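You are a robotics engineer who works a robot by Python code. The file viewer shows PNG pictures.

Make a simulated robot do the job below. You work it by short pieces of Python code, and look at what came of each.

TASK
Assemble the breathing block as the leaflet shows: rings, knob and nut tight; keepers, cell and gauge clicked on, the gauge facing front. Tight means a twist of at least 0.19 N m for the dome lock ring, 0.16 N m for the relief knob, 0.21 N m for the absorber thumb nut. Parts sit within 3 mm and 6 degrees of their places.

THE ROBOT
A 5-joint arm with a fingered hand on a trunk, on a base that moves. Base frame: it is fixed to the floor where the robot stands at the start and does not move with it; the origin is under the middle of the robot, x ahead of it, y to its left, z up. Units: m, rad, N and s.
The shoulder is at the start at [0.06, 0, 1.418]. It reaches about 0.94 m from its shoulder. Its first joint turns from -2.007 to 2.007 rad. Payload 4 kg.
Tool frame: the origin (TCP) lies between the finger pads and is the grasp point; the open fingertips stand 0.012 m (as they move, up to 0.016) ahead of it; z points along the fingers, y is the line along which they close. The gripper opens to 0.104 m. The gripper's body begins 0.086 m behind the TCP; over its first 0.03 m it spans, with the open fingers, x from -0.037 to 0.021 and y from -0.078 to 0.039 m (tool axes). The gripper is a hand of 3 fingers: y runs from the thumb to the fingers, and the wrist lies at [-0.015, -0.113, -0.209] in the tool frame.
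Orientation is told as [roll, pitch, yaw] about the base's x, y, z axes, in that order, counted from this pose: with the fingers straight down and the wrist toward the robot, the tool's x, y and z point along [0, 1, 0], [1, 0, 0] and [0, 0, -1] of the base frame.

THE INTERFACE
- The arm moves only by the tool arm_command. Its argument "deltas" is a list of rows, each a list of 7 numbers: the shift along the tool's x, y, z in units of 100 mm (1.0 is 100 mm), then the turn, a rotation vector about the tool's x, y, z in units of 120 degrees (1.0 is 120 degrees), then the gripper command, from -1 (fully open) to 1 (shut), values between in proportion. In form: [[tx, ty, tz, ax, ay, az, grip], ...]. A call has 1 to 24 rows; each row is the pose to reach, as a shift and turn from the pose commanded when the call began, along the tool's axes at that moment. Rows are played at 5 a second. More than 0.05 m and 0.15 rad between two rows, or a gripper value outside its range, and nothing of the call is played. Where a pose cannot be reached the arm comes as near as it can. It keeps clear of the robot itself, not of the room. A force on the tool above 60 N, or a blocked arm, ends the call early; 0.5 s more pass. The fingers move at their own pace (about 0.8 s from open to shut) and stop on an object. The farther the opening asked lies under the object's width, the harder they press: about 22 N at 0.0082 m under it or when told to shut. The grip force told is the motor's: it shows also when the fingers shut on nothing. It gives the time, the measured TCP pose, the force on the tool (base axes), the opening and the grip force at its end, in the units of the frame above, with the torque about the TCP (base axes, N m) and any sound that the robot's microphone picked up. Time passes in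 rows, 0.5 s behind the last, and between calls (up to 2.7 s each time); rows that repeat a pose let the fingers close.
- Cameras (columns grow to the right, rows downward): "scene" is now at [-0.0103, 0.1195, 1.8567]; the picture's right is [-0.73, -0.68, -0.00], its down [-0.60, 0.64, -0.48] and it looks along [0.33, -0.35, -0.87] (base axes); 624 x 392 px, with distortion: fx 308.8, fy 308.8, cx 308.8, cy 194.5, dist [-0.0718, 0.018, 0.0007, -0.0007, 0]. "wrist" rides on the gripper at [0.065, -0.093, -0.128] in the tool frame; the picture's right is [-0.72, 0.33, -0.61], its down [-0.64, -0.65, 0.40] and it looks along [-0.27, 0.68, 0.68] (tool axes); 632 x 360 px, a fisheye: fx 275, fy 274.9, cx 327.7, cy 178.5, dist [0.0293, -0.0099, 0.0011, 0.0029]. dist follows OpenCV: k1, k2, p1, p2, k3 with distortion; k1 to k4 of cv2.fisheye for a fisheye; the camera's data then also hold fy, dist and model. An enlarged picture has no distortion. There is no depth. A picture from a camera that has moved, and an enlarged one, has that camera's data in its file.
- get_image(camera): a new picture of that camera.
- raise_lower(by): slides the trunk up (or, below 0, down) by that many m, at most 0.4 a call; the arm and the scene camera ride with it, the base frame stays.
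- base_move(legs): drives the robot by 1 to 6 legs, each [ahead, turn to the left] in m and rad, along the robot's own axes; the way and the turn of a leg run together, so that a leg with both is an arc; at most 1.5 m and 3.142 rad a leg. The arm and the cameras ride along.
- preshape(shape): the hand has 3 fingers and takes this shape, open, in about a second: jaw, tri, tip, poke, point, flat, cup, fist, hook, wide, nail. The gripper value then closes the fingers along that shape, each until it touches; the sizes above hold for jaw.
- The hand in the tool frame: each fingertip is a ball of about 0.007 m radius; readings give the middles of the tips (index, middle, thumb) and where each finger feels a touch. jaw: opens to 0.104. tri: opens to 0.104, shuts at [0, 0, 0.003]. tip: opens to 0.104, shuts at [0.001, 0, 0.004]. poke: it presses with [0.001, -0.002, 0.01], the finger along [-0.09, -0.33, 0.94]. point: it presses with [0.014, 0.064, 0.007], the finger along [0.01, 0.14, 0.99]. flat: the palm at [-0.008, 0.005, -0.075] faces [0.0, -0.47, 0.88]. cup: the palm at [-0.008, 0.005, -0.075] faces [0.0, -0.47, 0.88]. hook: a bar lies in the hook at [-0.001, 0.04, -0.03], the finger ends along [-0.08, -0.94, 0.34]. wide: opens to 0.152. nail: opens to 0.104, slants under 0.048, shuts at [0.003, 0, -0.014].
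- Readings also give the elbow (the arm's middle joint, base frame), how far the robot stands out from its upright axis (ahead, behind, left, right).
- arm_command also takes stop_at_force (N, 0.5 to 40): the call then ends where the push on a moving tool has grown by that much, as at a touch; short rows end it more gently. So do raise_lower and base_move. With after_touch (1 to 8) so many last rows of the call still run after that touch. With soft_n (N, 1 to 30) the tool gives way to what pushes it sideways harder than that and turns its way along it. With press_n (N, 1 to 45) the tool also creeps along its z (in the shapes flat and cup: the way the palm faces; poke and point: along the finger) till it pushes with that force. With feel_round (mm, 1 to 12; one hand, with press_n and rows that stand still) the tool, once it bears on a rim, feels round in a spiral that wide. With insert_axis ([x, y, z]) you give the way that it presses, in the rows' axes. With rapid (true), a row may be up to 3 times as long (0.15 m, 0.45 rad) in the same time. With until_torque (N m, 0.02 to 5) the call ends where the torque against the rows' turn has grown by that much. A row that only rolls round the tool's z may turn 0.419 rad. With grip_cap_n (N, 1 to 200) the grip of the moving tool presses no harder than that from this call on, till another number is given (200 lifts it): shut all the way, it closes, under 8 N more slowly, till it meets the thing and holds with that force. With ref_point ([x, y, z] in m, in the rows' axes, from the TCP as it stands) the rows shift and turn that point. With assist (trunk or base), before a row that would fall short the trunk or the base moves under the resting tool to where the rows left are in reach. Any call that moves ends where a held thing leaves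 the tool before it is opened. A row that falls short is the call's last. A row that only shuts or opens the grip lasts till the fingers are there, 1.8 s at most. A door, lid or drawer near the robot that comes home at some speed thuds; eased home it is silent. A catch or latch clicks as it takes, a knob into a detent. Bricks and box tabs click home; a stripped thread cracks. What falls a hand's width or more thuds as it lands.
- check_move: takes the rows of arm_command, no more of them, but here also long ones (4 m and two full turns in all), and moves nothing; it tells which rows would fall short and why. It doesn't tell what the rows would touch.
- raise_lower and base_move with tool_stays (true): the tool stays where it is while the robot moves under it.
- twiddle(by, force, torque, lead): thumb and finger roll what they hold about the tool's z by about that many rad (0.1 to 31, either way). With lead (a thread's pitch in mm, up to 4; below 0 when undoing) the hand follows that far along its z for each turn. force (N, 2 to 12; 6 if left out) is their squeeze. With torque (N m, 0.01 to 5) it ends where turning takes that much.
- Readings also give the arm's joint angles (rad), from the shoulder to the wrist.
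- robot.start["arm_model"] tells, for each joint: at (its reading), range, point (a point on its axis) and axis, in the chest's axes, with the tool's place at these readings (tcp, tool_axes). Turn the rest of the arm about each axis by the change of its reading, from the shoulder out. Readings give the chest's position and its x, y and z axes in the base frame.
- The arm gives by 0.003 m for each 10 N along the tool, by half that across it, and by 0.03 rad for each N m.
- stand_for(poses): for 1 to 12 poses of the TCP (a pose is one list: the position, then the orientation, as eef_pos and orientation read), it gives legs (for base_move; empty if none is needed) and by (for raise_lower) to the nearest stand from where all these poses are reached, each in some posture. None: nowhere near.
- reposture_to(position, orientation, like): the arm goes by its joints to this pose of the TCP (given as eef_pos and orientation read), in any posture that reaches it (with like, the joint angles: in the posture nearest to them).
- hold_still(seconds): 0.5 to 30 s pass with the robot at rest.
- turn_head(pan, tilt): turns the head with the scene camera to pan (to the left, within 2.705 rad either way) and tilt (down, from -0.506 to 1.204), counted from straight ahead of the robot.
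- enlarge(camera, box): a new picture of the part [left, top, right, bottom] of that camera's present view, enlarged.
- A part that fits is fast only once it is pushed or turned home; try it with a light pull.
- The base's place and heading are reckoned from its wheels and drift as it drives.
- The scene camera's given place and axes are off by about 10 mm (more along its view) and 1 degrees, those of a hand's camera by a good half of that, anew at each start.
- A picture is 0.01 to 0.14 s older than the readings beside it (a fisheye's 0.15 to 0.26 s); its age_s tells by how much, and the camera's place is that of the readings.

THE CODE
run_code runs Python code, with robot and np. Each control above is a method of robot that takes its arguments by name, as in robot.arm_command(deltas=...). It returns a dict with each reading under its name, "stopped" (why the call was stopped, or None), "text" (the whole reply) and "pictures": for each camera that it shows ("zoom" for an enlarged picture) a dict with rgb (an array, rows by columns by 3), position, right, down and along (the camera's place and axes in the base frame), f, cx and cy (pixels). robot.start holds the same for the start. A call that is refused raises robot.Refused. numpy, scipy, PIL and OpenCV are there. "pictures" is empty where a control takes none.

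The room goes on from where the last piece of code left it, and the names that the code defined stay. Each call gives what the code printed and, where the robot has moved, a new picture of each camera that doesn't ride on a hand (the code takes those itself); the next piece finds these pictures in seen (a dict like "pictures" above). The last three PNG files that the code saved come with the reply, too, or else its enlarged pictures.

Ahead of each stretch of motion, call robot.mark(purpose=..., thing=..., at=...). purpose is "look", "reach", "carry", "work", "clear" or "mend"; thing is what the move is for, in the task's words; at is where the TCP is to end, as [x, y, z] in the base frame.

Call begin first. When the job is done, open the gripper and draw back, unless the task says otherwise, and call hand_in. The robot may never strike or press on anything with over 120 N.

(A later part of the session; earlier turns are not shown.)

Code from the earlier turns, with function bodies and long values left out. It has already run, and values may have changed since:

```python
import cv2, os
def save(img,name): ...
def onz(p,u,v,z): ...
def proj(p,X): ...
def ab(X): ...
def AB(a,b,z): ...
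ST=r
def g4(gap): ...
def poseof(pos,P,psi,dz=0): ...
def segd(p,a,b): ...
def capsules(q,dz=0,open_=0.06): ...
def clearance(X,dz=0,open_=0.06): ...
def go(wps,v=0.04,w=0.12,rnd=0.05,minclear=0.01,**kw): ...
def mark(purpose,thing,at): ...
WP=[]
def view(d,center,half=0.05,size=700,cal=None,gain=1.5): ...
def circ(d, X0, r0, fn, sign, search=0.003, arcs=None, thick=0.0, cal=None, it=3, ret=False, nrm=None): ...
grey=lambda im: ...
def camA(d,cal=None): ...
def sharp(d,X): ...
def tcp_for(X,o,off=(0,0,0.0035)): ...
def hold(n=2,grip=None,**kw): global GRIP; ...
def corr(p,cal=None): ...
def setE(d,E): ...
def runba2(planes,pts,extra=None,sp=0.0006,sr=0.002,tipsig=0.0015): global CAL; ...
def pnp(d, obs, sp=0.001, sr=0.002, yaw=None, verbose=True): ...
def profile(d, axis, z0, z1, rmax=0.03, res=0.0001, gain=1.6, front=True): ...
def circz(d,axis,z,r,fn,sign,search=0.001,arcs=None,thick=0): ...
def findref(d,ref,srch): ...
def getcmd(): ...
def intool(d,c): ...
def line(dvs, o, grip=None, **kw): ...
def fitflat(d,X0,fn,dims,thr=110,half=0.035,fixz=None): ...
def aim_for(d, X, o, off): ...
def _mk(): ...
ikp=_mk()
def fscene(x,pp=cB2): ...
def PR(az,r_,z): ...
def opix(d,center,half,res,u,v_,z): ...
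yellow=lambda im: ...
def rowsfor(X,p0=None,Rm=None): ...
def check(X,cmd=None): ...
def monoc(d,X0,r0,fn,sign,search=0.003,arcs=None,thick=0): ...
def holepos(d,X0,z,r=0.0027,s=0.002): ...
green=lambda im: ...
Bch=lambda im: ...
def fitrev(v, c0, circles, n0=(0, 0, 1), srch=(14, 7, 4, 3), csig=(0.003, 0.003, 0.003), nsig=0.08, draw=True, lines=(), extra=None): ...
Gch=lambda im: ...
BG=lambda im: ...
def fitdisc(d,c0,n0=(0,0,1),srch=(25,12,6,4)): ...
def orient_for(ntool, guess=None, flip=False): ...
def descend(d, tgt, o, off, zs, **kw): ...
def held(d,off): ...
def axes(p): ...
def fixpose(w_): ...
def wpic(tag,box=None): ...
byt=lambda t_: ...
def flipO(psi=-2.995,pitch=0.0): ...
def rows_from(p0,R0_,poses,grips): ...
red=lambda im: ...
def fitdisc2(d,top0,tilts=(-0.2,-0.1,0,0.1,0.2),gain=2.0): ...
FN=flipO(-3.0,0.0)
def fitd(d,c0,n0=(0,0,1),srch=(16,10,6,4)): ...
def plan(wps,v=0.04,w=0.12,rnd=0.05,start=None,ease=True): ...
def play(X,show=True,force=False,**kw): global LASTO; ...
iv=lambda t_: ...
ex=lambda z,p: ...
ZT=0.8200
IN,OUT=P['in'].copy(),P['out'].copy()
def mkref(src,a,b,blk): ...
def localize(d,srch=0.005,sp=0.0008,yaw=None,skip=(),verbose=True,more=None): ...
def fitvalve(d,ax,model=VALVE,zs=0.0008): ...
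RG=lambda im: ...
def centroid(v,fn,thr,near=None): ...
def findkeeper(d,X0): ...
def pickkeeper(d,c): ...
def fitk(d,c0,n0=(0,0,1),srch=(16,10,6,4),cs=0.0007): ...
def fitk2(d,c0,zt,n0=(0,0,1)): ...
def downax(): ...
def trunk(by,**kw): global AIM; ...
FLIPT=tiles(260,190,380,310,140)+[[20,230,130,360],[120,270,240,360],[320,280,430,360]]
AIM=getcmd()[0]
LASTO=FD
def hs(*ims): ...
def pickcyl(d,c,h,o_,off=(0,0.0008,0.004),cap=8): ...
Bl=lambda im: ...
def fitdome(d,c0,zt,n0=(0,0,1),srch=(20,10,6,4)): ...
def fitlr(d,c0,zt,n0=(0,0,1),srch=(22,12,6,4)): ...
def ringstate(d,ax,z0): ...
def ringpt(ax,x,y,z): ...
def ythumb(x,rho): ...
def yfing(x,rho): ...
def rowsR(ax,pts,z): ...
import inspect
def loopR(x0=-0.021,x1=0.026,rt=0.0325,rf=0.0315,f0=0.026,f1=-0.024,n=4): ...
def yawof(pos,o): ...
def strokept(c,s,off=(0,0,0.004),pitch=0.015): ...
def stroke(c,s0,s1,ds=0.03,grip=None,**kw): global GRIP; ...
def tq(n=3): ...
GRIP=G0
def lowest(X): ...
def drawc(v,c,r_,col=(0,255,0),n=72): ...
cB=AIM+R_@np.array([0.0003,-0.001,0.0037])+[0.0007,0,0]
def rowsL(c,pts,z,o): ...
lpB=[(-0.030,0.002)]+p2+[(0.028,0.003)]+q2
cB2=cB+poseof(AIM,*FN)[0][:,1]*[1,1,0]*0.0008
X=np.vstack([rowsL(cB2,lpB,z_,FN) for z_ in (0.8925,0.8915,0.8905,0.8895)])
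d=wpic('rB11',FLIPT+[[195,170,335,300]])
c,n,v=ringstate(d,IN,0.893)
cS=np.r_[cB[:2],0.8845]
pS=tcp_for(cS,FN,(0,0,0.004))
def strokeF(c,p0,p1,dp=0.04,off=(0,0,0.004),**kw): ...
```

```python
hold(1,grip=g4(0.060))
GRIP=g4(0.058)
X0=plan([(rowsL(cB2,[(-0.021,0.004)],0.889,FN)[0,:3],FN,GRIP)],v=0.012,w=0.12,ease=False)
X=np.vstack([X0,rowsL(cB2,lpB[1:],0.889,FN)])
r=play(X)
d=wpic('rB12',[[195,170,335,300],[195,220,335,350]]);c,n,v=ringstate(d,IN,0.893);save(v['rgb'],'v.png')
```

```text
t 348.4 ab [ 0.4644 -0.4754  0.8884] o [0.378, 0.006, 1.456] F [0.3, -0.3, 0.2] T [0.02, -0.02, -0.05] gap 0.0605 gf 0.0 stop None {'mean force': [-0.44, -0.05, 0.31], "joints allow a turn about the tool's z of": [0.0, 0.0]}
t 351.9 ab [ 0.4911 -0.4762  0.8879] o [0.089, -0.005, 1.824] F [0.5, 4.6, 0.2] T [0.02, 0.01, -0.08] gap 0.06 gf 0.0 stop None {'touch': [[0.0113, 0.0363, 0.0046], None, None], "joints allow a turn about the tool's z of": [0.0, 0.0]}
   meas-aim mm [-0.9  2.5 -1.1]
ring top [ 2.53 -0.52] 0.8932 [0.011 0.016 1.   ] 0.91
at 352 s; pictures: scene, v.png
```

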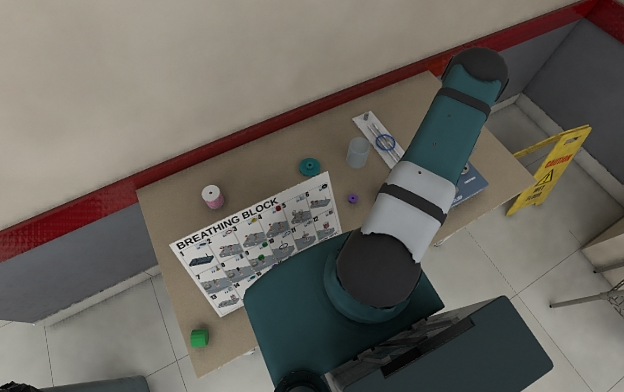

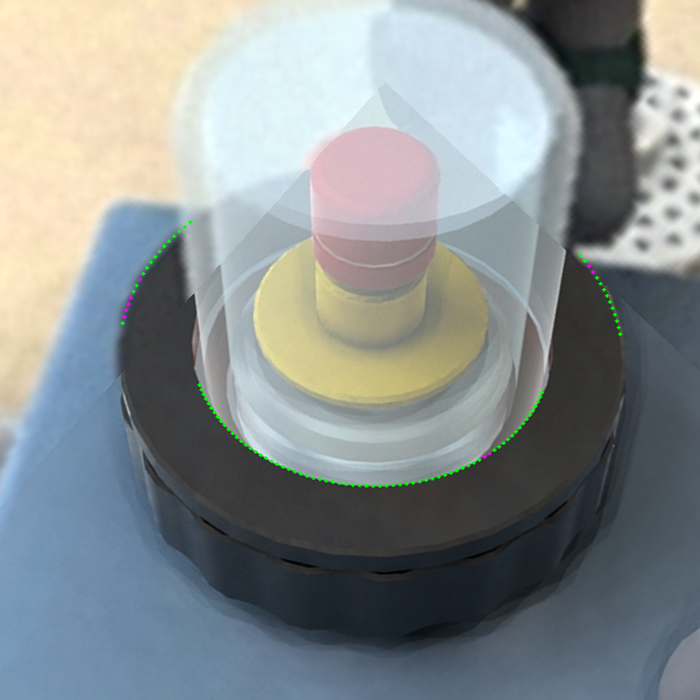

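```python
r=go([(rowsL(cB2,[(-0.017,0.0)],0.8885,FN)[0,:3],FN,g4(0.062)),(pS,FN,g4(0.062))],v=0.015,rnd=0.01,show=False)
hold(1,grip=1.0);print(ST['fingertips'])
r=strokeF(cS,-3.0,-2.72,until_torque=0.35)
print(LASTO);tq(2)
save(d['raw']['rgb'][:8,:8],'v.png')
```

```text
t 354.7 ab [ 0.4631 -0.4755  0.8882] o [0.086, 0.001, 1.757] F [1.8, -0.5, -0.6] T [0.01, -0.01, -0.02] gap 0.0474 gf 21.7 stop None {'mean force': [0.07, 0.27, 0.23], 'touch': [[0.0064, 0.0279, 0.0033], [-0.0079, 0.0283, 0.0031], [-0.0005, -0.0283, 0.0034]], "joints allow a turn about the tool's z of": [0.0, 0.0]}
[[0.0095, 0.0315, 0.0033], [-0.0086, 0.0329, 0.0029], [-0.0003, -0.0328, 0.0028]]
t 356.5 ab [ 0.4634 -0.4756  0.8883] o [0.261, 0.001, 1.565] F [3.1, 2.0, -0.4] T [0.05, -0.16, 0.06] gap 0.0468 gf 21.7 stop None {'touch': [[0.0087, 0.0288, 0.0028], [-0.0081, 0.0273, 0.0034], [0.0, -0.0283, 0.0029]], "joints allow a turn about the tool's z of": [0.0, 0.0]}
   meas-aim mm [-0.8  1.1 -0.1]
   tips [[0.0095, 0.0315, 0.0033], [-0.0086, 0.0329, 0.0029], [-0.0003, -0.0328, 0.0028]]
(np.float64(3.8319933261202315), np.float64(-2.72))
[[0.02, -0.14, 0.06], [0.06, -0.15, 0.04]] [ 0.04  -0.145  0.05 ] [3.91, 2.24, -0.34] [3.0, 2.9, -0.3]
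at 357 s; pictures: scene, v.png
```

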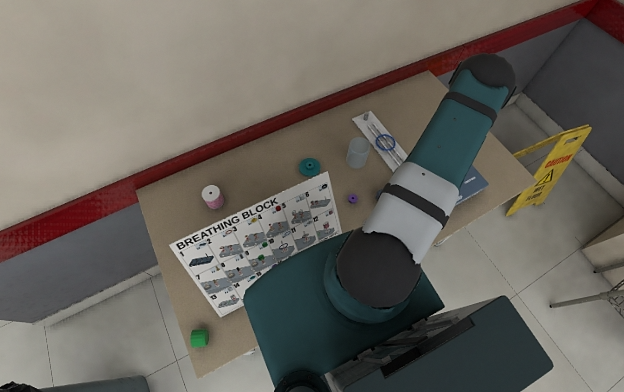

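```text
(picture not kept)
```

```python
r=strokeF(cS,-2.72,-2.50,until_torque=0.3)
print(LASTO);tq(2)
d=wpic('rB13');save(d['raw']['rgb'],'v.png')
```

```text
t 358.9 ab [ 0.4637 -0.4764  0.889 ] o [0.417, -0.002, 1.419] F [1.7, 1.2, -0.3] T [0.07, -0.26, 0.04] gap 0.0468 gf 22.4 stop None {'touch': [[0.0072, 0.0279, 0.0034], [-0.0094, 0.028, 0.0032], [-0.0001, -0.0284, 0.003]], "joints allow a turn about the tool's z of": [0.0, 0.0]}
   meas-aim mm [-1.2  0.5  0.9]
   tips [[0.0095, 0.0315, 0.0033], [-0.0086, 0.0329, 0.0029], [0.0013, -0.0328, 0.0032]]
(np.float64(3.896471212338091), np.float64(-2.5))
[[0.05, -0.23, 0.02], [0.03, -0.26, 0.02]] [ 0.04  -0.245  0.02 ] [3.38, 2.72, -0.23] [3.3, 3.1, 0.1]
at 360 s; pictures: scene, v.png
```

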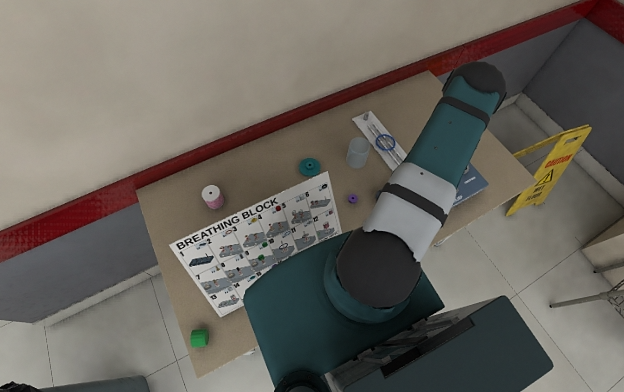

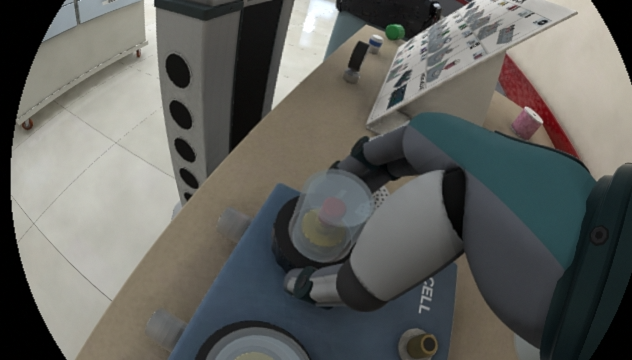

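```python
hold(1,grip=g4(0.060))
GRIP=g4(0.058)
X0=plan([(rowsL(cB2,[(-0.021,0.004)],0.8885,FN)[0,:3],FN,GRIP)],v=0.012,w=0.12,ease=False)
X=np.vstack([X0,rowsL(cB2,lpB[1:],0.8885,FN),rowsL(cB2,lpB,0.888,FN)])
r=play(X)
d=wpic('rB14',[[195,170,335,300],[195,220,335,350],[270,140,400,270]]);c,n,v=ringstate(d,IN,0.893);save(v['rgb'],'v.png')
```

```text
t 361.6 ab [ 0.4635 -0.4765  0.8889] o [0.419, -0.003, 1.416] F [0.4, 0.5, 0.1] T [0.0, 0.01, 0.0] gap 0.061 gf 0.1 stop None {'mean force': [2.33, 1.45, -0.56], "joints allow a turn about the tool's z of": [0.0, 0.0]}
t 368.2 ab [ 0.4912 -0.4771  0.8865] o [0.086, -0.001, 1.826] F [-0.7, 4.4, -0.3] T [-0.02, 0.0, -0.08] gap 0.0595 gf 0.0 stop None {'touch': [[0.0113, 0.0358, 0.004], None, None], "joints allow a turn about the tool's z of": [0.0, 0.0]}
   meas-aim mm [-0.7  1.5 -1.5]
ring top [ 0.69 -0.22] 0.8928 [-0.001  0.015  1.   ] 0.98
at 368 s; pictures: scene, v.png
```

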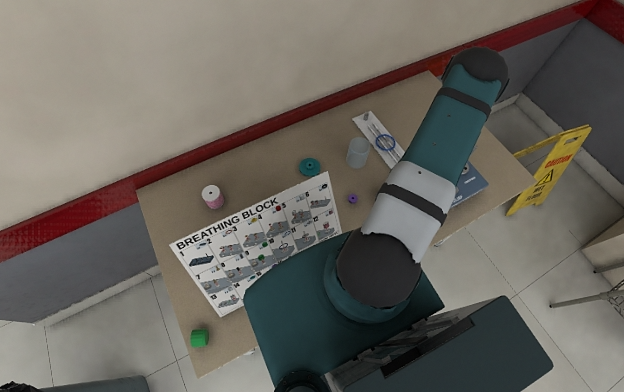

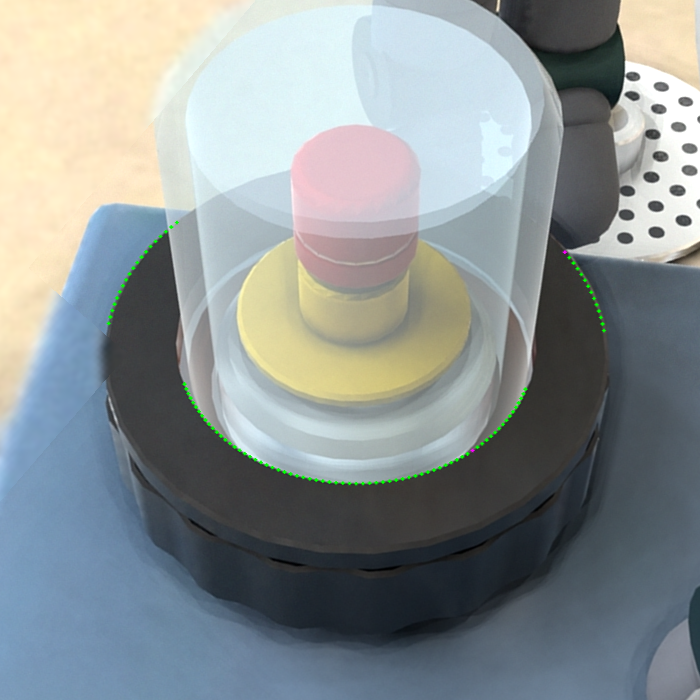

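```python
hold(1,grip=g4(0.074))
r=go([(rowsL(cB2,[(-0.018,-0.002)],0.8885,FN)[0,:3],FN,g4(0.074)),(pS,FN,g4(0.072))],v=0.015,rnd=0.01,show=False)
hold(1,grip=1.0);print(ST['fingertips'])
r=strokeF(cS,-3.0,-2.76,until_torque=0.35)
print(LASTO);tq(2)
save(d['raw']['rgb'][:8,:8],'v.png')
```

```text
t 369.8 ab [ 0.4902 -0.4777  0.8873] o [0.086, -0.001, 1.824] F [0.8, 0.6, 0.1] T [0.01, 0.01, -0.05] gap 0.0738 gf 0.0 stop None {'mean force': [2.52, 2.64, 0.11], 'touch': [[0.0131, 0.0377, 0.0035], None, None], "joints allow a turn about the tool's z of": [0.0, 0.0]}
t 372.4 ab [ 0.4622 -0.4751  0.8881] o [0.087, -0.001, 1.759] F [-0.9, 0.3, -0.6] T [0.02, 0.03, -0.05] gap 0.0512 gf 21.6 stop None {'mean force': [-0.33, 0.49, -0.06], 'touch': [[0.0059, 0.0269, 0.0051], [-0.008, 0.0262, 0.004], [-0.0003, -0.0288, 0.0027]], "joints allow a turn about the tool's z of": [0.0, 0.0]}
[[0.0087, 0.0324, 0.0045], [-0.0086, 0.0303, 0.0046], [0.0002, -0.035, 0.0031]]
t 375.1 ab [ 0.4639 -0.4769  0.889 ] o [0.237, -0.004, 1.596] F [-5.0, -0.3, 0.4] T [-0.01, -0.08, 0.27] gap 0.0459 gf 22.3 stop None {'touch': [[0.0077, 0.0279, 0.004], [-0.0086, 0.0266, 0.0037], [0.0002, -0.0293, 0.0026]], "joints allow a turn about the tool's z of": [0.0, 0.0]}
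   meas-aim mm [-0.2 -0.1  0.6]
   tips [[0.0092, 0.0307, 0.0038], [-0.0082, 0.0313, 0.0041], [-0.0006, -0.034, 0.0026]]
(np.float64(3.8236658627710036), np.float64(-2.76))
[[0.01, -0.09, 0.23], [0.03, -0.1, 0.24]] [ 0.02  -0.095  0.235] [-3.58, 0.22, -0.3] [-3.7, 0.4, 0.2]
at 376 s; pictures: scene, v.png
```

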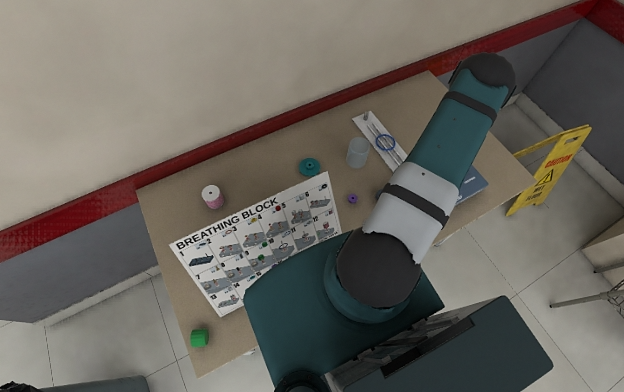

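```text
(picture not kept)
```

```python
r=strokeF(cS,-2.76,-2.69,dp=0.035)
tq(2)
save(d['raw']['rgb'][:8,:8],'v.png')
```

```text
t 376.7 ab [ 0.4636 -0.4755  0.8877] o [0.276, -0.004, 1.555] F [-4.0, 0.9, 0.9] T [0.06, -0.12, 0.31] gap 0.0455 gf 22.0 stop None {'touch': [[0.0079, 0.0273, 0.0036], [-0.008, 0.0277, 0.0042], [0.0003, -0.0288, 0.003]], "joints allow a turn about the tool's z of": [0.0, 0.0]}
   meas-aim mm [-0.7  1.2 -0.6]
   tips [[0.0101, 0.0314, 0.0035], [-0.0082, 0.0313, 0.0041], [0.0009, -0.0339, 0.0026]]
[[0.01, -0.12, 0.28], [0.08, -0.13, 0.29]] [ 0.045 -0.125  0.285] [-4.91, 1.31, 0.58] [-5.0, 1.2, 1.1]
at 378 s; pictures: scene, v.png
```

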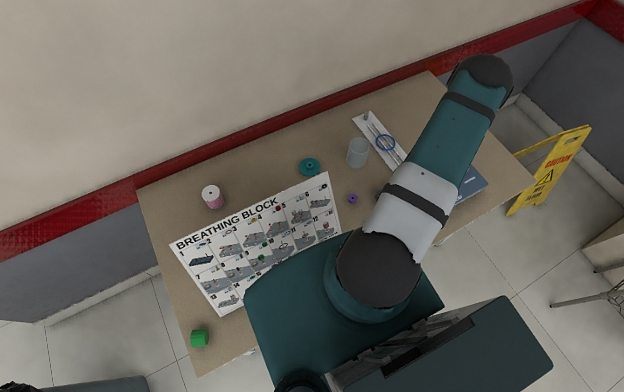

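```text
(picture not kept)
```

```python
POP=AB(0.687,0.072,ZT)
pA=AIM.copy()
mark('clear','second dome lock ring',pA+[0,0,0.065])
hold(1,grip=g4(0.072))
wps=[(pA+[0,0,0.07],FN,GRIP),(PR(-42,0.41,0.975),FN,g4(0.06)),(PR(-15,0.44,0.97),FN,g4(0.04)),(PR(15,0.44,0.95),FN,g4(0.03)),(POP+[0,0,0.075],FN,g4(0.03))]
X=plan(wps,v=0.045);print(len(X),clearance(X,open_=0.04),check(X))
r=play(X[:3],show=False)
mark('reach','brass poppet',POP+[0,0,0.03])
r=play(X[3:])
d=wpic('pop0',[[225,200,335,310],[228,188,382,332]]);save(d['raw']['rgb'],'w.png')
v=view(d,POP+[0,0,0.015],0.03,gain=2.0);save(v['rgb'],'v.png');print(ST['fingertips'])
```

```text
t 379.4 ab [ 0.464  -0.4757  0.8875] o [0.276, -0.004, 1.555] F [0.0, 0.7, 0.3] T [-0.02, -0.03, -0.01] gap 0.0745 gf 0.1 stop None {'mean force': [-1.82, 0.15, 0.51], "joints allow a turn about the tool's z of": [0.0, 0.0]}
20 {'upper': 0.228, 'fore': 0.091, 'hand': 0.075, 'cam': 0.161, 'fing': 0.083, 'thumb': 0.137} every row is in reach
t 384.9 ab [0.6894 0.0724 0.8936] o [0.09, 0.003, -2.855] F [-0.3, 0.3, 0.0] T [-0.01, 0.0, -0.01] gap 0.031 gf 0.1 stop None {"joints allow a turn about the tool's z of": [0.0, 0.0]}
   meas-aim mm [ 2.4  0.4 -1.4]
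[[0.0082, 0.0213, 0.0042], [-0.0093, 0.0214, 0.0031], [0.0003, -0.0229, 0.0025]]
at 385 s; pictures: scene, w.png, v.png
```

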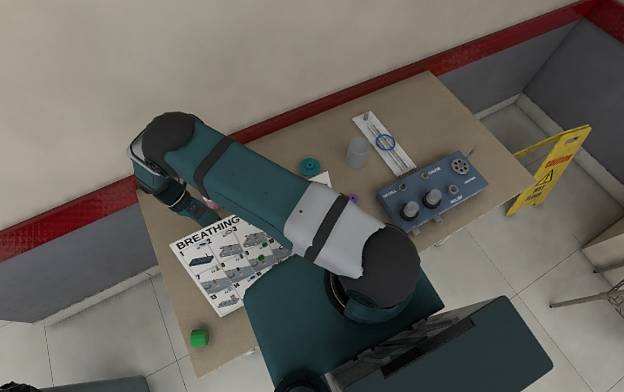

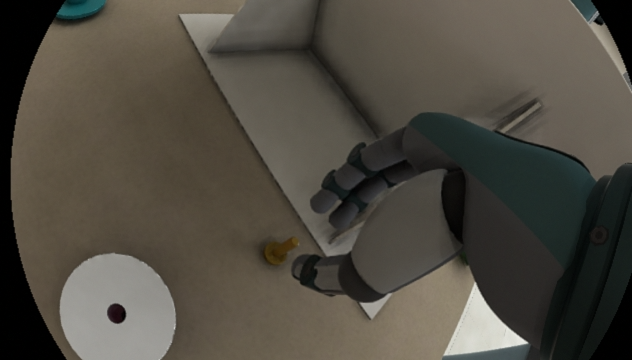

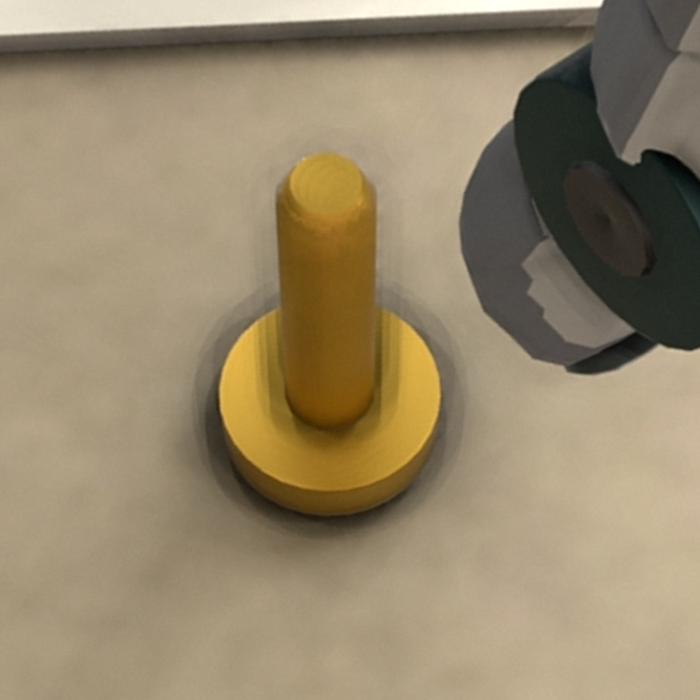

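```python
o_,_=camA(d)
# base bottom near edge, top near edge, left/right of the disc
L=onz(v,220,398,ZT+0.005);Rr=onz(v,440,398,ZT+0.005);print('disc dia',np.linalg.norm(L-Rr));c=(L+Rr)/2;print(ab(c))
hdir=(c-o_)*[1,1,0];hdir/=np.linalg.norm(hdir)
Nb=onz(v,330,516,ZT);print('bottom near edge dist',(Nb-c)@hdir)
for z_ in (0.004,0.005,0.006): print(z_,(onz(v,330,490,ZT+z_)-c)@hdir)
for z_ in (0.030,0.033,0.036,0.039): print(z_,(onz(v,327,183,ZT+z_)-c)@hdir, np.linalg.norm(onz(v,277,205,ZT+z_)-onz(v,376,205,ZT+z_)))
v=view(d,POP+[0,0,0.015],0.03,gain=2.0)
c,n,info=fitrev(v,c,[(0.0098,0.0,[(40,320)],grey,0)],srch=(10,5,3),csig=(0.003,0.003,0.0001),nsig=0.001);print(ab(c),info);save(v['rgb'],'v.png')
```

```text
disc dia 0.019632961100382023
[0.6863 0.0703 0.825 ]
bottom near edge dist -0.009257178826386665
0.004 -0.00863222215688844
0.005 -0.00911993127604528
0.006 -0.009607640395202231
0.03 0.006648620398969393 0.008076075296342433
0.033 0.004711154045209344 0.007939071643525513
0.036 0.002773687691449402 0.007802067990708612
0.039 0.0008362213376894608 0.007665064337891705
[0.6857 0.0703 0.8251] {'inl': 1.0, 'sd': array([0.05, 0.02, 0.1 ]), 'nsd': array([0.001, 0.001])}
at 385 s; pictures: v.png
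```

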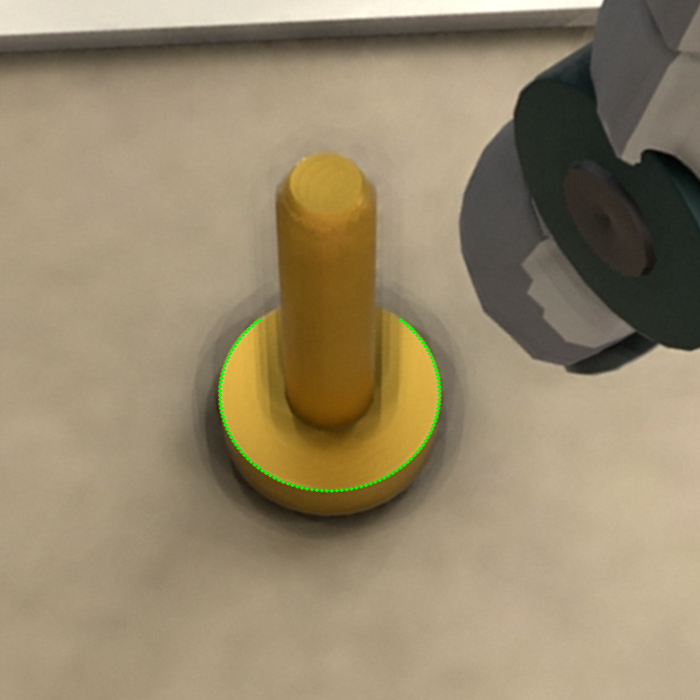

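```python
GRIP=g4(0.022)
r=pickcyl(d,c,0.031,FN,off=(-0.0005,0.001,0.0035),cap=4)
print(ST.get('touch'))
PT=[[270,195,350,275],[228,188,382,332]]
d=wpic('pop1',PT);Xc=held(d,(0,0,0.02))
v=view(d,Xc,0.03,gain=2.0)
c,n,info=fitrev(v,np.r_[Xc[:2],ZT+0.005],[(0.0098,0.0,[(40,250)],grey,0)],srch=(30,10,5,3),csig=(0.003,0.003,0.001),nsig=0.03);print(ab(c),n,info,intool(d,c));save(v['rgb'],'v.png')
```

```text
t 387.6 ab [0.6838 0.067  0.8549] o [0.088, 0.001, -2.857] F [0.2, -0.2, 0.0] T [-0.01, 0.02, 0.01] gap 0.0 gf 3.1 stop None {'mean force': [0.04, -0.13, 0.16], 'touch': [[0.004, 0.003, 0.0041], [-0.0038, 0.0028, 0.0044], [-0.0007, -0.0023, 0.0033]], "joints allow a turn about the tool's z of": [0.0, 0.0]}
[[0.0095, 0.0054, 0.0053], [-0.0085, 0.0045, 0.0038], [0.0011, -0.0087, 0.0028]]
[[0.004, 0.003, 0.0041], [-0.0038, 0.0028, 0.0044], [-0.0007, -0.0023, 0.0033]]
[0.6866 0.0672 0.8282] [0.1357 0.1404 0.9807] {'inl': 0.75, 'sd': array([0.29, 0.08, 0.51]), 'nsd': array([0.016, 0.02 ])} [-0.001  -0.003   0.0246]
at 388 s; pictures: scene, v.png
```

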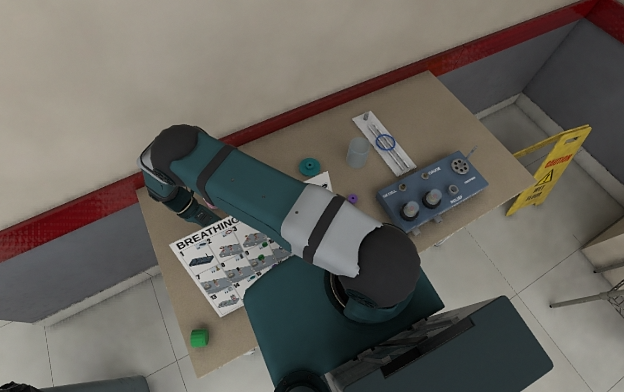

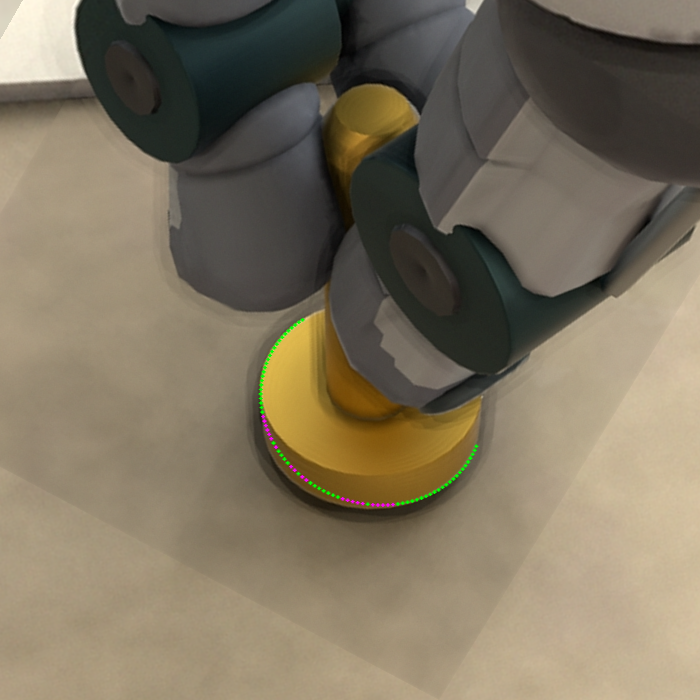

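```python
ABSC=AB(0.521,-0.743,0.8803)
def rodclear(X,open_=0.03,top=0.992,extra=None):
    LP=np.array([np.r_[ABSC[:2],z_] for z_ in np.linspace(0.88,top,12)]) if extra is None else extra;best={}
    for x in X:
        q,ok=ikp(x[:3],x[3],x[4])
        for nm,(a,b,r_) in capsules(q,0,open_).items():
            best[nm]=round(float(min(best.get(nm,9),segd(LP,a,b).min()-r_-0.003)),3)
    return best
RELC=AB(0.4585,-0.653,0.892)
offP=np.array([0.002,0.0,0.035])
tR=tcp_for(RELC+[0,0,0.022],FN,offP)
wps=[(AIM+[0,0,0.09],FN,GRIP),(PR(10,0.44,0.975),FN,GRIP),(PR(-20,0.45,0.99),FN,GRIP),(PR(-50,0.49,0.99),FN,GRIP),(tR+[0,0,0.03],FN,GRIP),(tR,FN,GRIP)]
X=plan(wps,v=0.04);print(len(X),clearance(X,open_=0.03),rodclear(X),rodclear([np.r_[tR-[0,0,0.042],FN,0]]),check(X))
mark('carry','brass poppet',tR-[0,0,0.037])
r=play(X)
d=wpic('pop2',[[255,195,365,305],[150,240,290,360],[20,230,130,360],[60,100,200,240]]);save(d['raw']['rgb'],'w.png')
x=localize(d,skip=('in','out'))
v=view(d,RELC+[0,0,0.02],0.04,gain=1.6);save(v['rgb'],'v.png');print(ST['fingertips'])
```

```text
25 {'upper': 0.216, 'fore': 0.081, 'hand': 0.057, 'cam': 0.156, 'fing': 0.065, 'thumb': 0.119} {'upper': 0.386, 'fore': 0.106, 'hand': 0.044, 'cam': 0.097, 'fing': 0.106, 'thumb': 0.056} {'upper': 0.353, 'fore': 0.065, 'hand': 0.017, 'cam': 0.068, 'fing': 0.102, 'thumb': 0.051} every row is in reach
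t 393.5 ab [ 0.4634 -0.6528  0.9497] o [0.086, 0.002, 1.601] F [0.3, 0.6, -1.1] T [-0.03, 0.0, -0.03] gap 0.0 gf 3.8 stop None {'touch': [[0.0041, 0.0028, 0.0044], [-0.004, 0.0031, 0.0038], [-0.0003, -0.0033, 0.0029]], "joints allow a turn about the tool's z of": [0.0, 0.0]}
   meas-aim mm [ 0.  -0.9  1. ]
pnp pop2 n 8 rot [0.2 0.9 0.4] shift ab [-4.93  0.76  2.73] res med/max 0.14 0.18
  used [6, 7, 8, 10, 11, 'ah0', 'ah3', 'ah4']
[[0.0076, 0.0042, 0.0038], [-0.0073, 0.0049, 0.0038], [0.0011, -0.0087, 0.0028]]
at 394 s; pictures: scene, w.png, v.png
```

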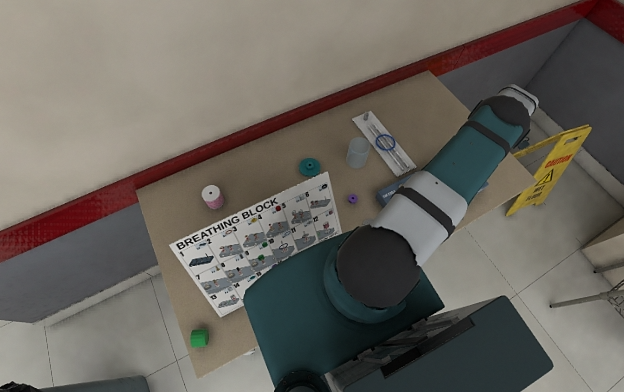

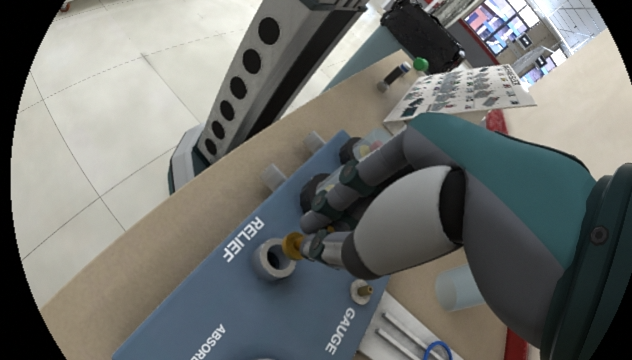

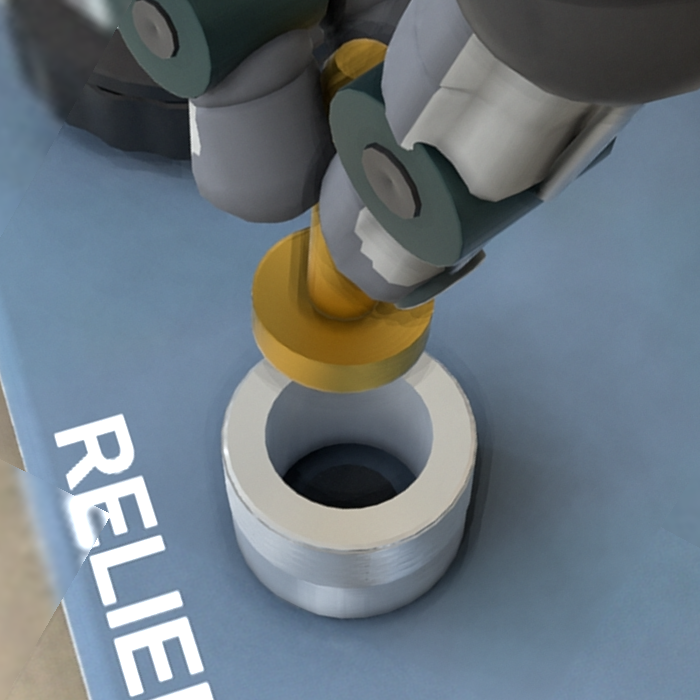

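```python
v=view(d,RELC,0.025,gain=1.5)
cb,n,info=fitrev(v,RELC,[(0.0105,0.0,[(50,310)],grey,1)],srch=(20,10,5,3),csig=(0.003,0.003,0.003),nsig=0.0005);print('bore',ab(cb),info)
o=circ(d,RELC,0.0105,grey,1,0.002);print({k_:o[k_] for k_ in o if k_ in('r','inl','c')})
o=circ(d,RELC,0.0152,grey,-1,0.0015);print({k_:o[k_] for k_ in o if k_ in('r','inl','c')})
Xc=held(d,(0.002,0,0.030))
v2=view(d,Xc+[0,0,0.008],0.025,gain=1.6)
yel=lambda im:(im[...,0].astype(float)-im[...,2])/255.
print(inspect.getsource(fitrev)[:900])
save(hs(v['rgb'],v2['rgb']),'v.png')
```

```text
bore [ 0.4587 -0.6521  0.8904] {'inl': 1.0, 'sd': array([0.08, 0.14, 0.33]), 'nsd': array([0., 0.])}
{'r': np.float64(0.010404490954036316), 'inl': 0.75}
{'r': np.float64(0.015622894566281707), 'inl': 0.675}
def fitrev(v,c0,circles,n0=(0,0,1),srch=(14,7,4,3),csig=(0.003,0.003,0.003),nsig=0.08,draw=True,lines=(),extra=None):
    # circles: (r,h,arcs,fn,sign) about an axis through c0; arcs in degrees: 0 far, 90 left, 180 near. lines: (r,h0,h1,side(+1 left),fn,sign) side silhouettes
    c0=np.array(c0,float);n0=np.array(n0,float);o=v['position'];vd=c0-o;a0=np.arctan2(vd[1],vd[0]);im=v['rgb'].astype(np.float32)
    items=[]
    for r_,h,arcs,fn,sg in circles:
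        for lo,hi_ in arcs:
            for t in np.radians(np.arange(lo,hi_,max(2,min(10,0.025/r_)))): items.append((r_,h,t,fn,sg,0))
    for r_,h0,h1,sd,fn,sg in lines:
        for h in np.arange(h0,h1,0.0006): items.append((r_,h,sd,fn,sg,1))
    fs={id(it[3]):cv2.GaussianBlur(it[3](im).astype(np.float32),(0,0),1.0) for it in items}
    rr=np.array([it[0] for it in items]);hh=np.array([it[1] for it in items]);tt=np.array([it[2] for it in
at 394 s; pictures: v.png
```

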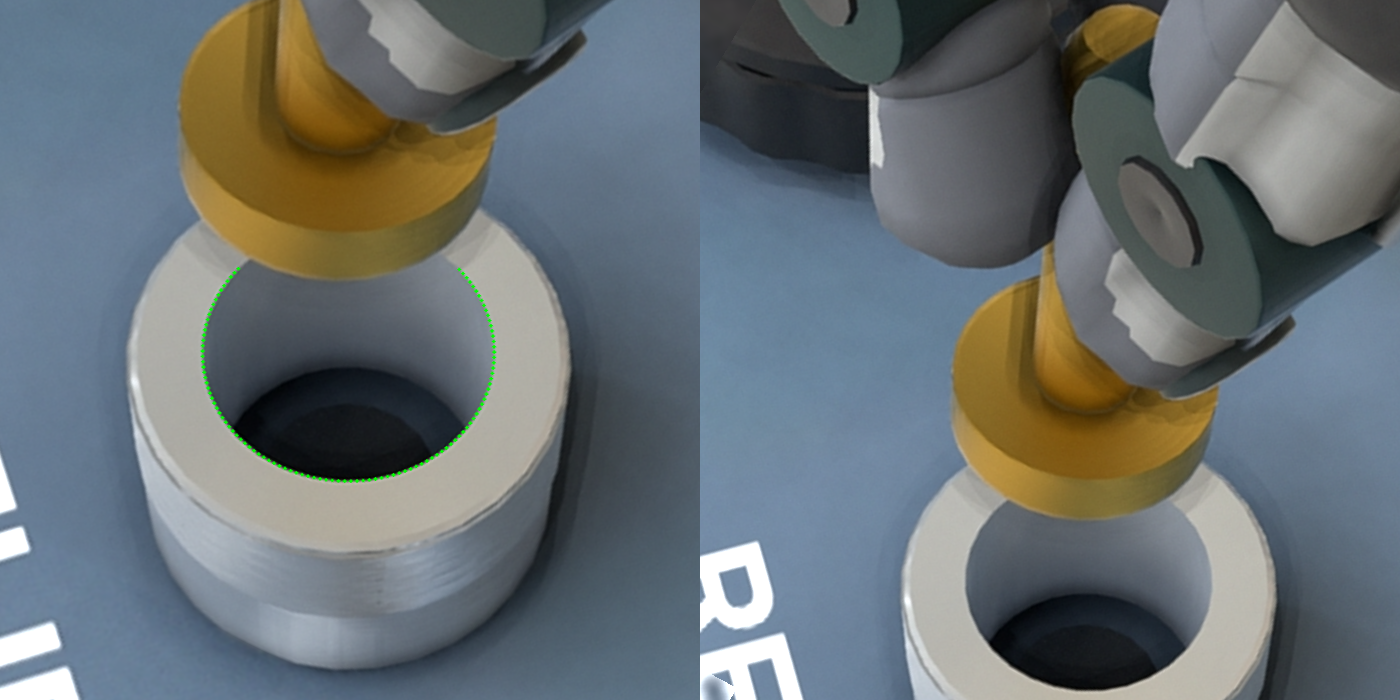

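```python
brass=lambda im:(im[...,0]-im[...,2])
def popfit(d,tipoff=(0.0,0.0005,0.0038)):
    G=held(d,tipoff);Xc=G-[0,0,0.026]
    v=view(d,Xc+[0,0,0.012],0.027,gain=1.6)
    ex=lambda c,n:list(np.cross(G-c,n)/0.0004)+[((G-c)@n-0.026)/0.001]
    c,n,info=fitrev(v,Xc,[(0.0098,0.0,[(35,85)],brass,-1),(0.0098,-0.005,[(115,245)],brass,-1),(0.0039,0.0,[(110,200)],grey,1)],srch=(25,12,5,3),nsig=0.1,extra=ex,lines=[(0.0039,0.003,0.008,1,grey,0)])
    print('pop',ab(c),ab(n).round(3),info,intool(d,c));return c,n,v
c,n,v=popfit(d)
uv=proj(v,np.array([c+n*0.035]));cv2.circle(v['rgb'],tuple(uv[0].astype(int)),4,(255,0,0),-1)
save(v['rgb'],'v.png');print(ab(c-0.005*n-cb)*1000)
```

```text
pop [ 0.4579 -0.6522  0.9231] [ 0.035 -0.013  0.999] {'inl': 0.93, 'sd': array([0.11, 0.22, 0.42]), 'nsd': array([0.01 , 0.012])} [-0.0017  0.0014  0.0294]
[-0.9021  0.042  27.7032]
at 394 s; pictures: v.png
```

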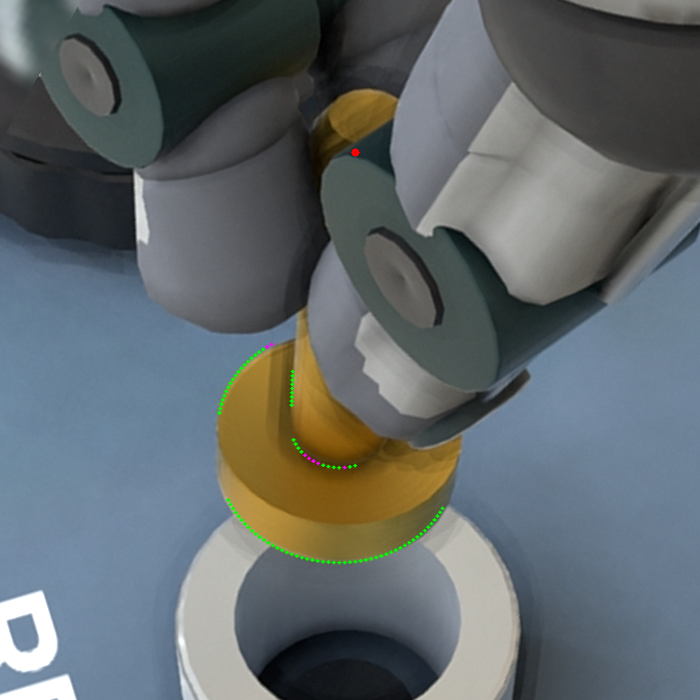

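```python
d1=byt('pop1');d0=byt('pop0')
v0=view(d0,POP+[0,0,0.018],0.027,gain=2.0)
res=[]
c0,n0,info=fitrev(v0,AB(0.6857,0.0703,0.825),[(0.0098,0.0,[(40,320)],grey,0),(0.0098,-0.005,[(130,230)],grey,0),(0.0039,0,[(110,250)],grey,1)],srch=(6,4,3),nsig=0.002,csig=(0.003,0.003,0.003));print(ab(c0),info)
for h_ in (0.033,0.035,0.037): drawc(v0,c0+[0,0,h_],0.003,(255,0,0),16)
c1,n1,v1=popfit(d1)
for h_ in (0.035,): drawc(v1,c1+n1*h_,0.003,(255,0,0),16)
save(hs(v0['rgb'],v1['rgb']),'v.png')
```

```text
[0.6863 0.0702 0.8264] {'inl': 0.96, 'sd': array([0.16, 0.04, 0.32]), 'nsd': array([0.002, 0.002])}
pop [0.6825 0.0673 0.8245] [ 0.007 -0.06   0.998] {'inl': 0.87, 'sd': array([0.27, 0.07, 0.48]), 'nsd': array([0.014, 0.01 ])} [-0.0032  0.0006  0.0281]
at 394 s; pictures: v.png
```

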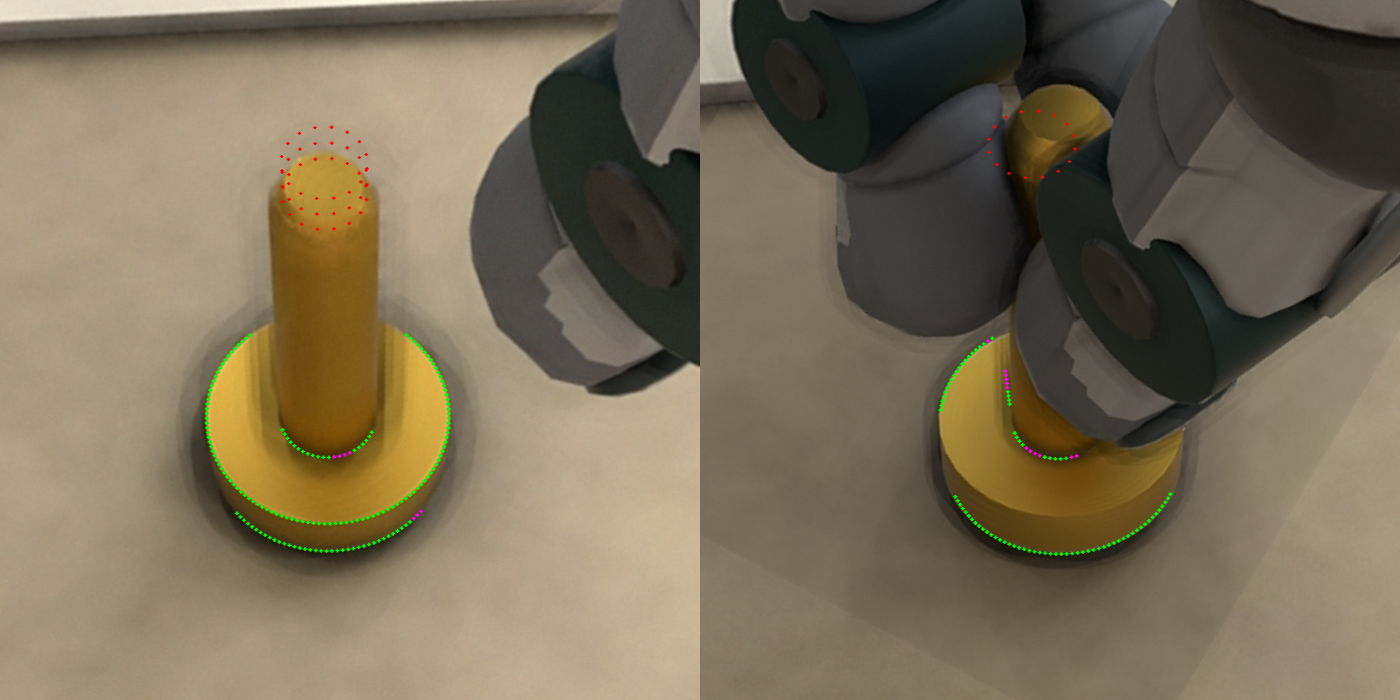

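```python
def popfit(d,top_px=None,tipoff=(0.0,0.0005,0.0038),n0=None,c0=None):
    G=held(d,tipoff);Xc=G-[0,0,0.026]
    v=view(d,Xc+[0,0,0.012],0.027,gain=1.6)
    def ex(c,n):
        e=list(np.cross(G-c,n)/0.001)+[((G-c)@n-0.026)/0.003]
        if top_px is not None: e+=list((proj(v,np.array([c+n*0.034]))[0]-top_px)/1.0)
        return e
    c,n,info=fitrev(v,Xc if c0 is None else c0,[(0.0098,0.0,[(35,85)],brass,-1),(0.0098,-0.005,[(115,245)],brass,-1),(0.0098,0,[(110,250)],Gch,0)],n0=(0,0,1) if n0 is None else n0,srch=(12,6,4,3),nsig=0.15,extra=ex)
    print('pop',ab(c),ab(n).round(3),info,intool(d,c));drawc(v,c+n*0.034,0.003,(255,0,0),16);return c,n,v
c2,n2,v=popfit(d,np.array([364,116]),c0=c,n0=n)
save(v['rgb'],'v.png');print(ab(c2-0.005*n2-cb)*1000,ab(c2-0.0025*n2-cb)*1000)
```

```text
pop [ 0.4575 -0.6537  0.9258] [0.082 0.08  0.993] {'inl': 0.94, 'sd': array([0.08, 0.18, 0.34]), 'nsd': array([0.003, 0.003])} [-0.0008 -0.      0.0268]
[-1.5305 -1.9816 30.4642] [-1.3257 -1.7825 32.9479]
at 394 s; pictures: v.png
```

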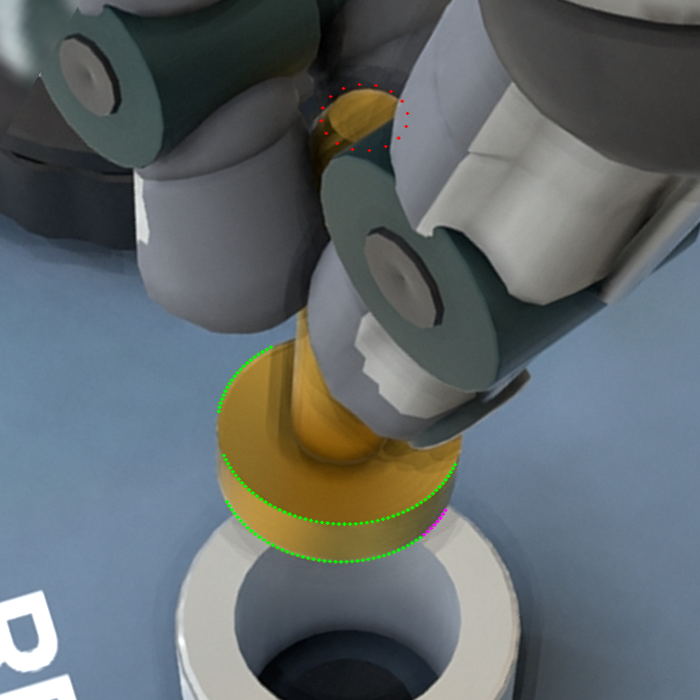

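```python
O_=[];D_=[]
for dd in WP:
    if dd.get('E') is None or not sharp(dd,RELC): continue
    try: o=circ(dd,RELC,0.0105,grey,1,0.0025)
    except Exception as e: continue
    oc=camA(dd)[0]
    print(dd['tag'],ab(oc).round(3),round(o['r'],5),o['inl'])
    if o['inl']>0.7 and abs(o['r']-0.0105)<0.0004: O_.append(oc);D_.append(o['dirc'])
```

```text
blk1 [ 0.47  -0.345  1.121] 0.01043 0.48333333333333334
outh [ 0.498 -0.473  1.069] 0.01015 0.4083333333333333
outl [ 0.498 -0.474  1.034] 0.00979 0.43333333333333335
inh [ 0.492 -0.39   1.059] 0.01042 0.7416666666666667
d1hov [ 0.493 -0.452  1.05 ] 0.01014 0.31666666666666665
d1in [ 0.496 -0.456  1.049] 0.00972 0.325
k2hov [ 0.437 -0.674  1.055] 0.01044 0.65
k2in [ 0.437 -0.677  1.049] 0.01046 1.0
k2p [ 0.436 -0.678  1.044] 0.01044 0.95
k2done [ 0.439 -0.676  1.088] 0.01042 1.0
k1done [ 0.45  -0.587  1.086] 0.01043 0.725
dm2hov [ 0.496 -0.458  1.082] 0.0098 0.4
dm2d [ 0.497 -0.461  1.041] 0.01042 0.325
dm1hov [ 0.489 -0.369  1.082] 0.00965 0.31666666666666665
dm1d [ 0.489 -0.368  1.042] 0.00956 0.3333333333333333
rAhov [ 0.497 -0.461  1.072] 0.01047 0.3416666666666667
rAd [ 0.498 -0.46   1.027] 0.01043 0.35
rA1 [ 0.499 -0.459  1.063] 0.01078 0.475
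rA10 [ 0.497 -0.463  1.019] 0.01105 0.43333333333333335
rA11 [ 0.477 -0.46   1.019] 0.00922 0.475
rA12 [ 0.479 -0.461  1.018] 0.00908 0.325
rA13 [ 0.478 -0.459  1.017] 0.0102 0.3333333333333333
rA14 [ 0.478 -0.457  1.015] 0.0104 0.35833333333333334
rB3 [ 0.444 -0.577  1.085] 0.01048 0.9916666666666667
rB4 [ 0.444 -0.577  1.085] 0.01048 0.9916666666666667
rB5 [ 0.443 -0.577  1.065] 0.01042 0.6
pop2 [ 0.425 -0.752  1.085] 0.0104 0.75
at 394 s; pictures: none, as the robot has not moved
```

```python
A_=np.zeros((3,3));b_=np.zeros(3);rays=[]
for tg in ('inh','k2in','k2p','k2done','k1done','rB3','pop2'):
    dd=byt(tg);o=circ(dd,RELC,0.0105,grey,1,0.0025,arcs=[(50,310)] if tg=='pop2' else None);oc=camA(dd)[0];u=(o['X']-oc)/np.linalg.norm(o['X']-oc)
    M=np.eye(3)-np.outer(u,u);A_+=M;b_+=M@oc;rays.append((tg,oc,u,o['ang']))
Xr=np.linalg.solve(A_,b_);print(ab(Xr))
for tg,oc,u,an in rays: print(tg,(np.linalg.norm(np.cross(Xr-oc,u))*1000).round(2),(an*np.linalg.norm(Xr-oc)).round(5))
save(v['rgb'][:8,:8],'v.png')
```

```text
[ 0.4583 -0.653   0.8921]
inh 0.14 0.01041
k2in 0.03 0.01045
k2p 0.08 0.01043
k2done 0.13 0.01042
k1done 0.05 0.01042
rB3 0.07 0.01047
pop2 0.06 0.0104
at 394 s; pictures: v.png
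```

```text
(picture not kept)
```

```python
RELC=Xr.copy()
offP=intool(d,c2-0.004*n2);nP=intool(d,c2+n2)-intool(d,c2)
best=min(((np.linalg.norm((poseof(AIM,*flipO(-3.0,pt))[0]@nP)[:2]),pt) for pt in np.arange(-0.12,0.12,0.005)));print(best)
oP=flipO(-3.0,best[1])
a0=aim_for(d,RELC+[0,0,0.0045],oP,offP);print(ab(a0-AIM)*1000,rodclear([np.r_[a0-[0,0,0.02],oP,0]]))
r=go([(a0+[0,0,0.006],oP,GRIP),(a0,oP,GRIP)],v=0.012)
d=wpic('pop3',[[255,195,365,305],[150,240,290,360],[20,230,130,360],[60,100,200,240],[200,170,300,270]])
x=localize(d,skip=('in','out'))
v=view(d,RELC+[0,0,0.005],0.022,gain=1.6)
drawc(v,RELC,0.0104);Pc=held(d,offP);drawc(v,Pc-[0,0,0.001],0.0098,(255,0,0));print(ab(Pc-RELC)*1000);save(v['rgb'],'v.png')
```

```text
(np.float64(0.10100545540431151), np.float64(0.050000000000000155))
[  1.5771  -0.4532 -25.256 ] {'upper': 0.33, 'fore': 0.057, 'hand': 0.007, 'cam': 0.061, 'fing': 0.097, 'thumb': 0.046}
t 394.6 ab [ 0.4643 -0.6534  0.9243] o [0.091, -0.045, 1.605] F [-0.3, 0.2, -0.6] T [-0.02, -0.02, -0.01] gap 0.0 gf 4.1 stop None {'touch': [[0.0047, 0.0023, 0.0031], [-0.0044, 0.0032, 0.0045], [-0.0001, -0.0037, 0.0037]], "joints allow a turn about the tool's z of": [0.0, 0.0]}
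   meas-aim mm [-0.6 -1.1  0.9]
pnp pop3 n 6 rot [-0.3  0.3  0.8] shift ab [-2.05 -0.62  1.64] res med/max 0.08 0.24
  used [6, 7, 8, 10, 11, 'ah4']
[2.2646 0.7242 2.9919]
at 395 s; pictures: scene, v.png
```

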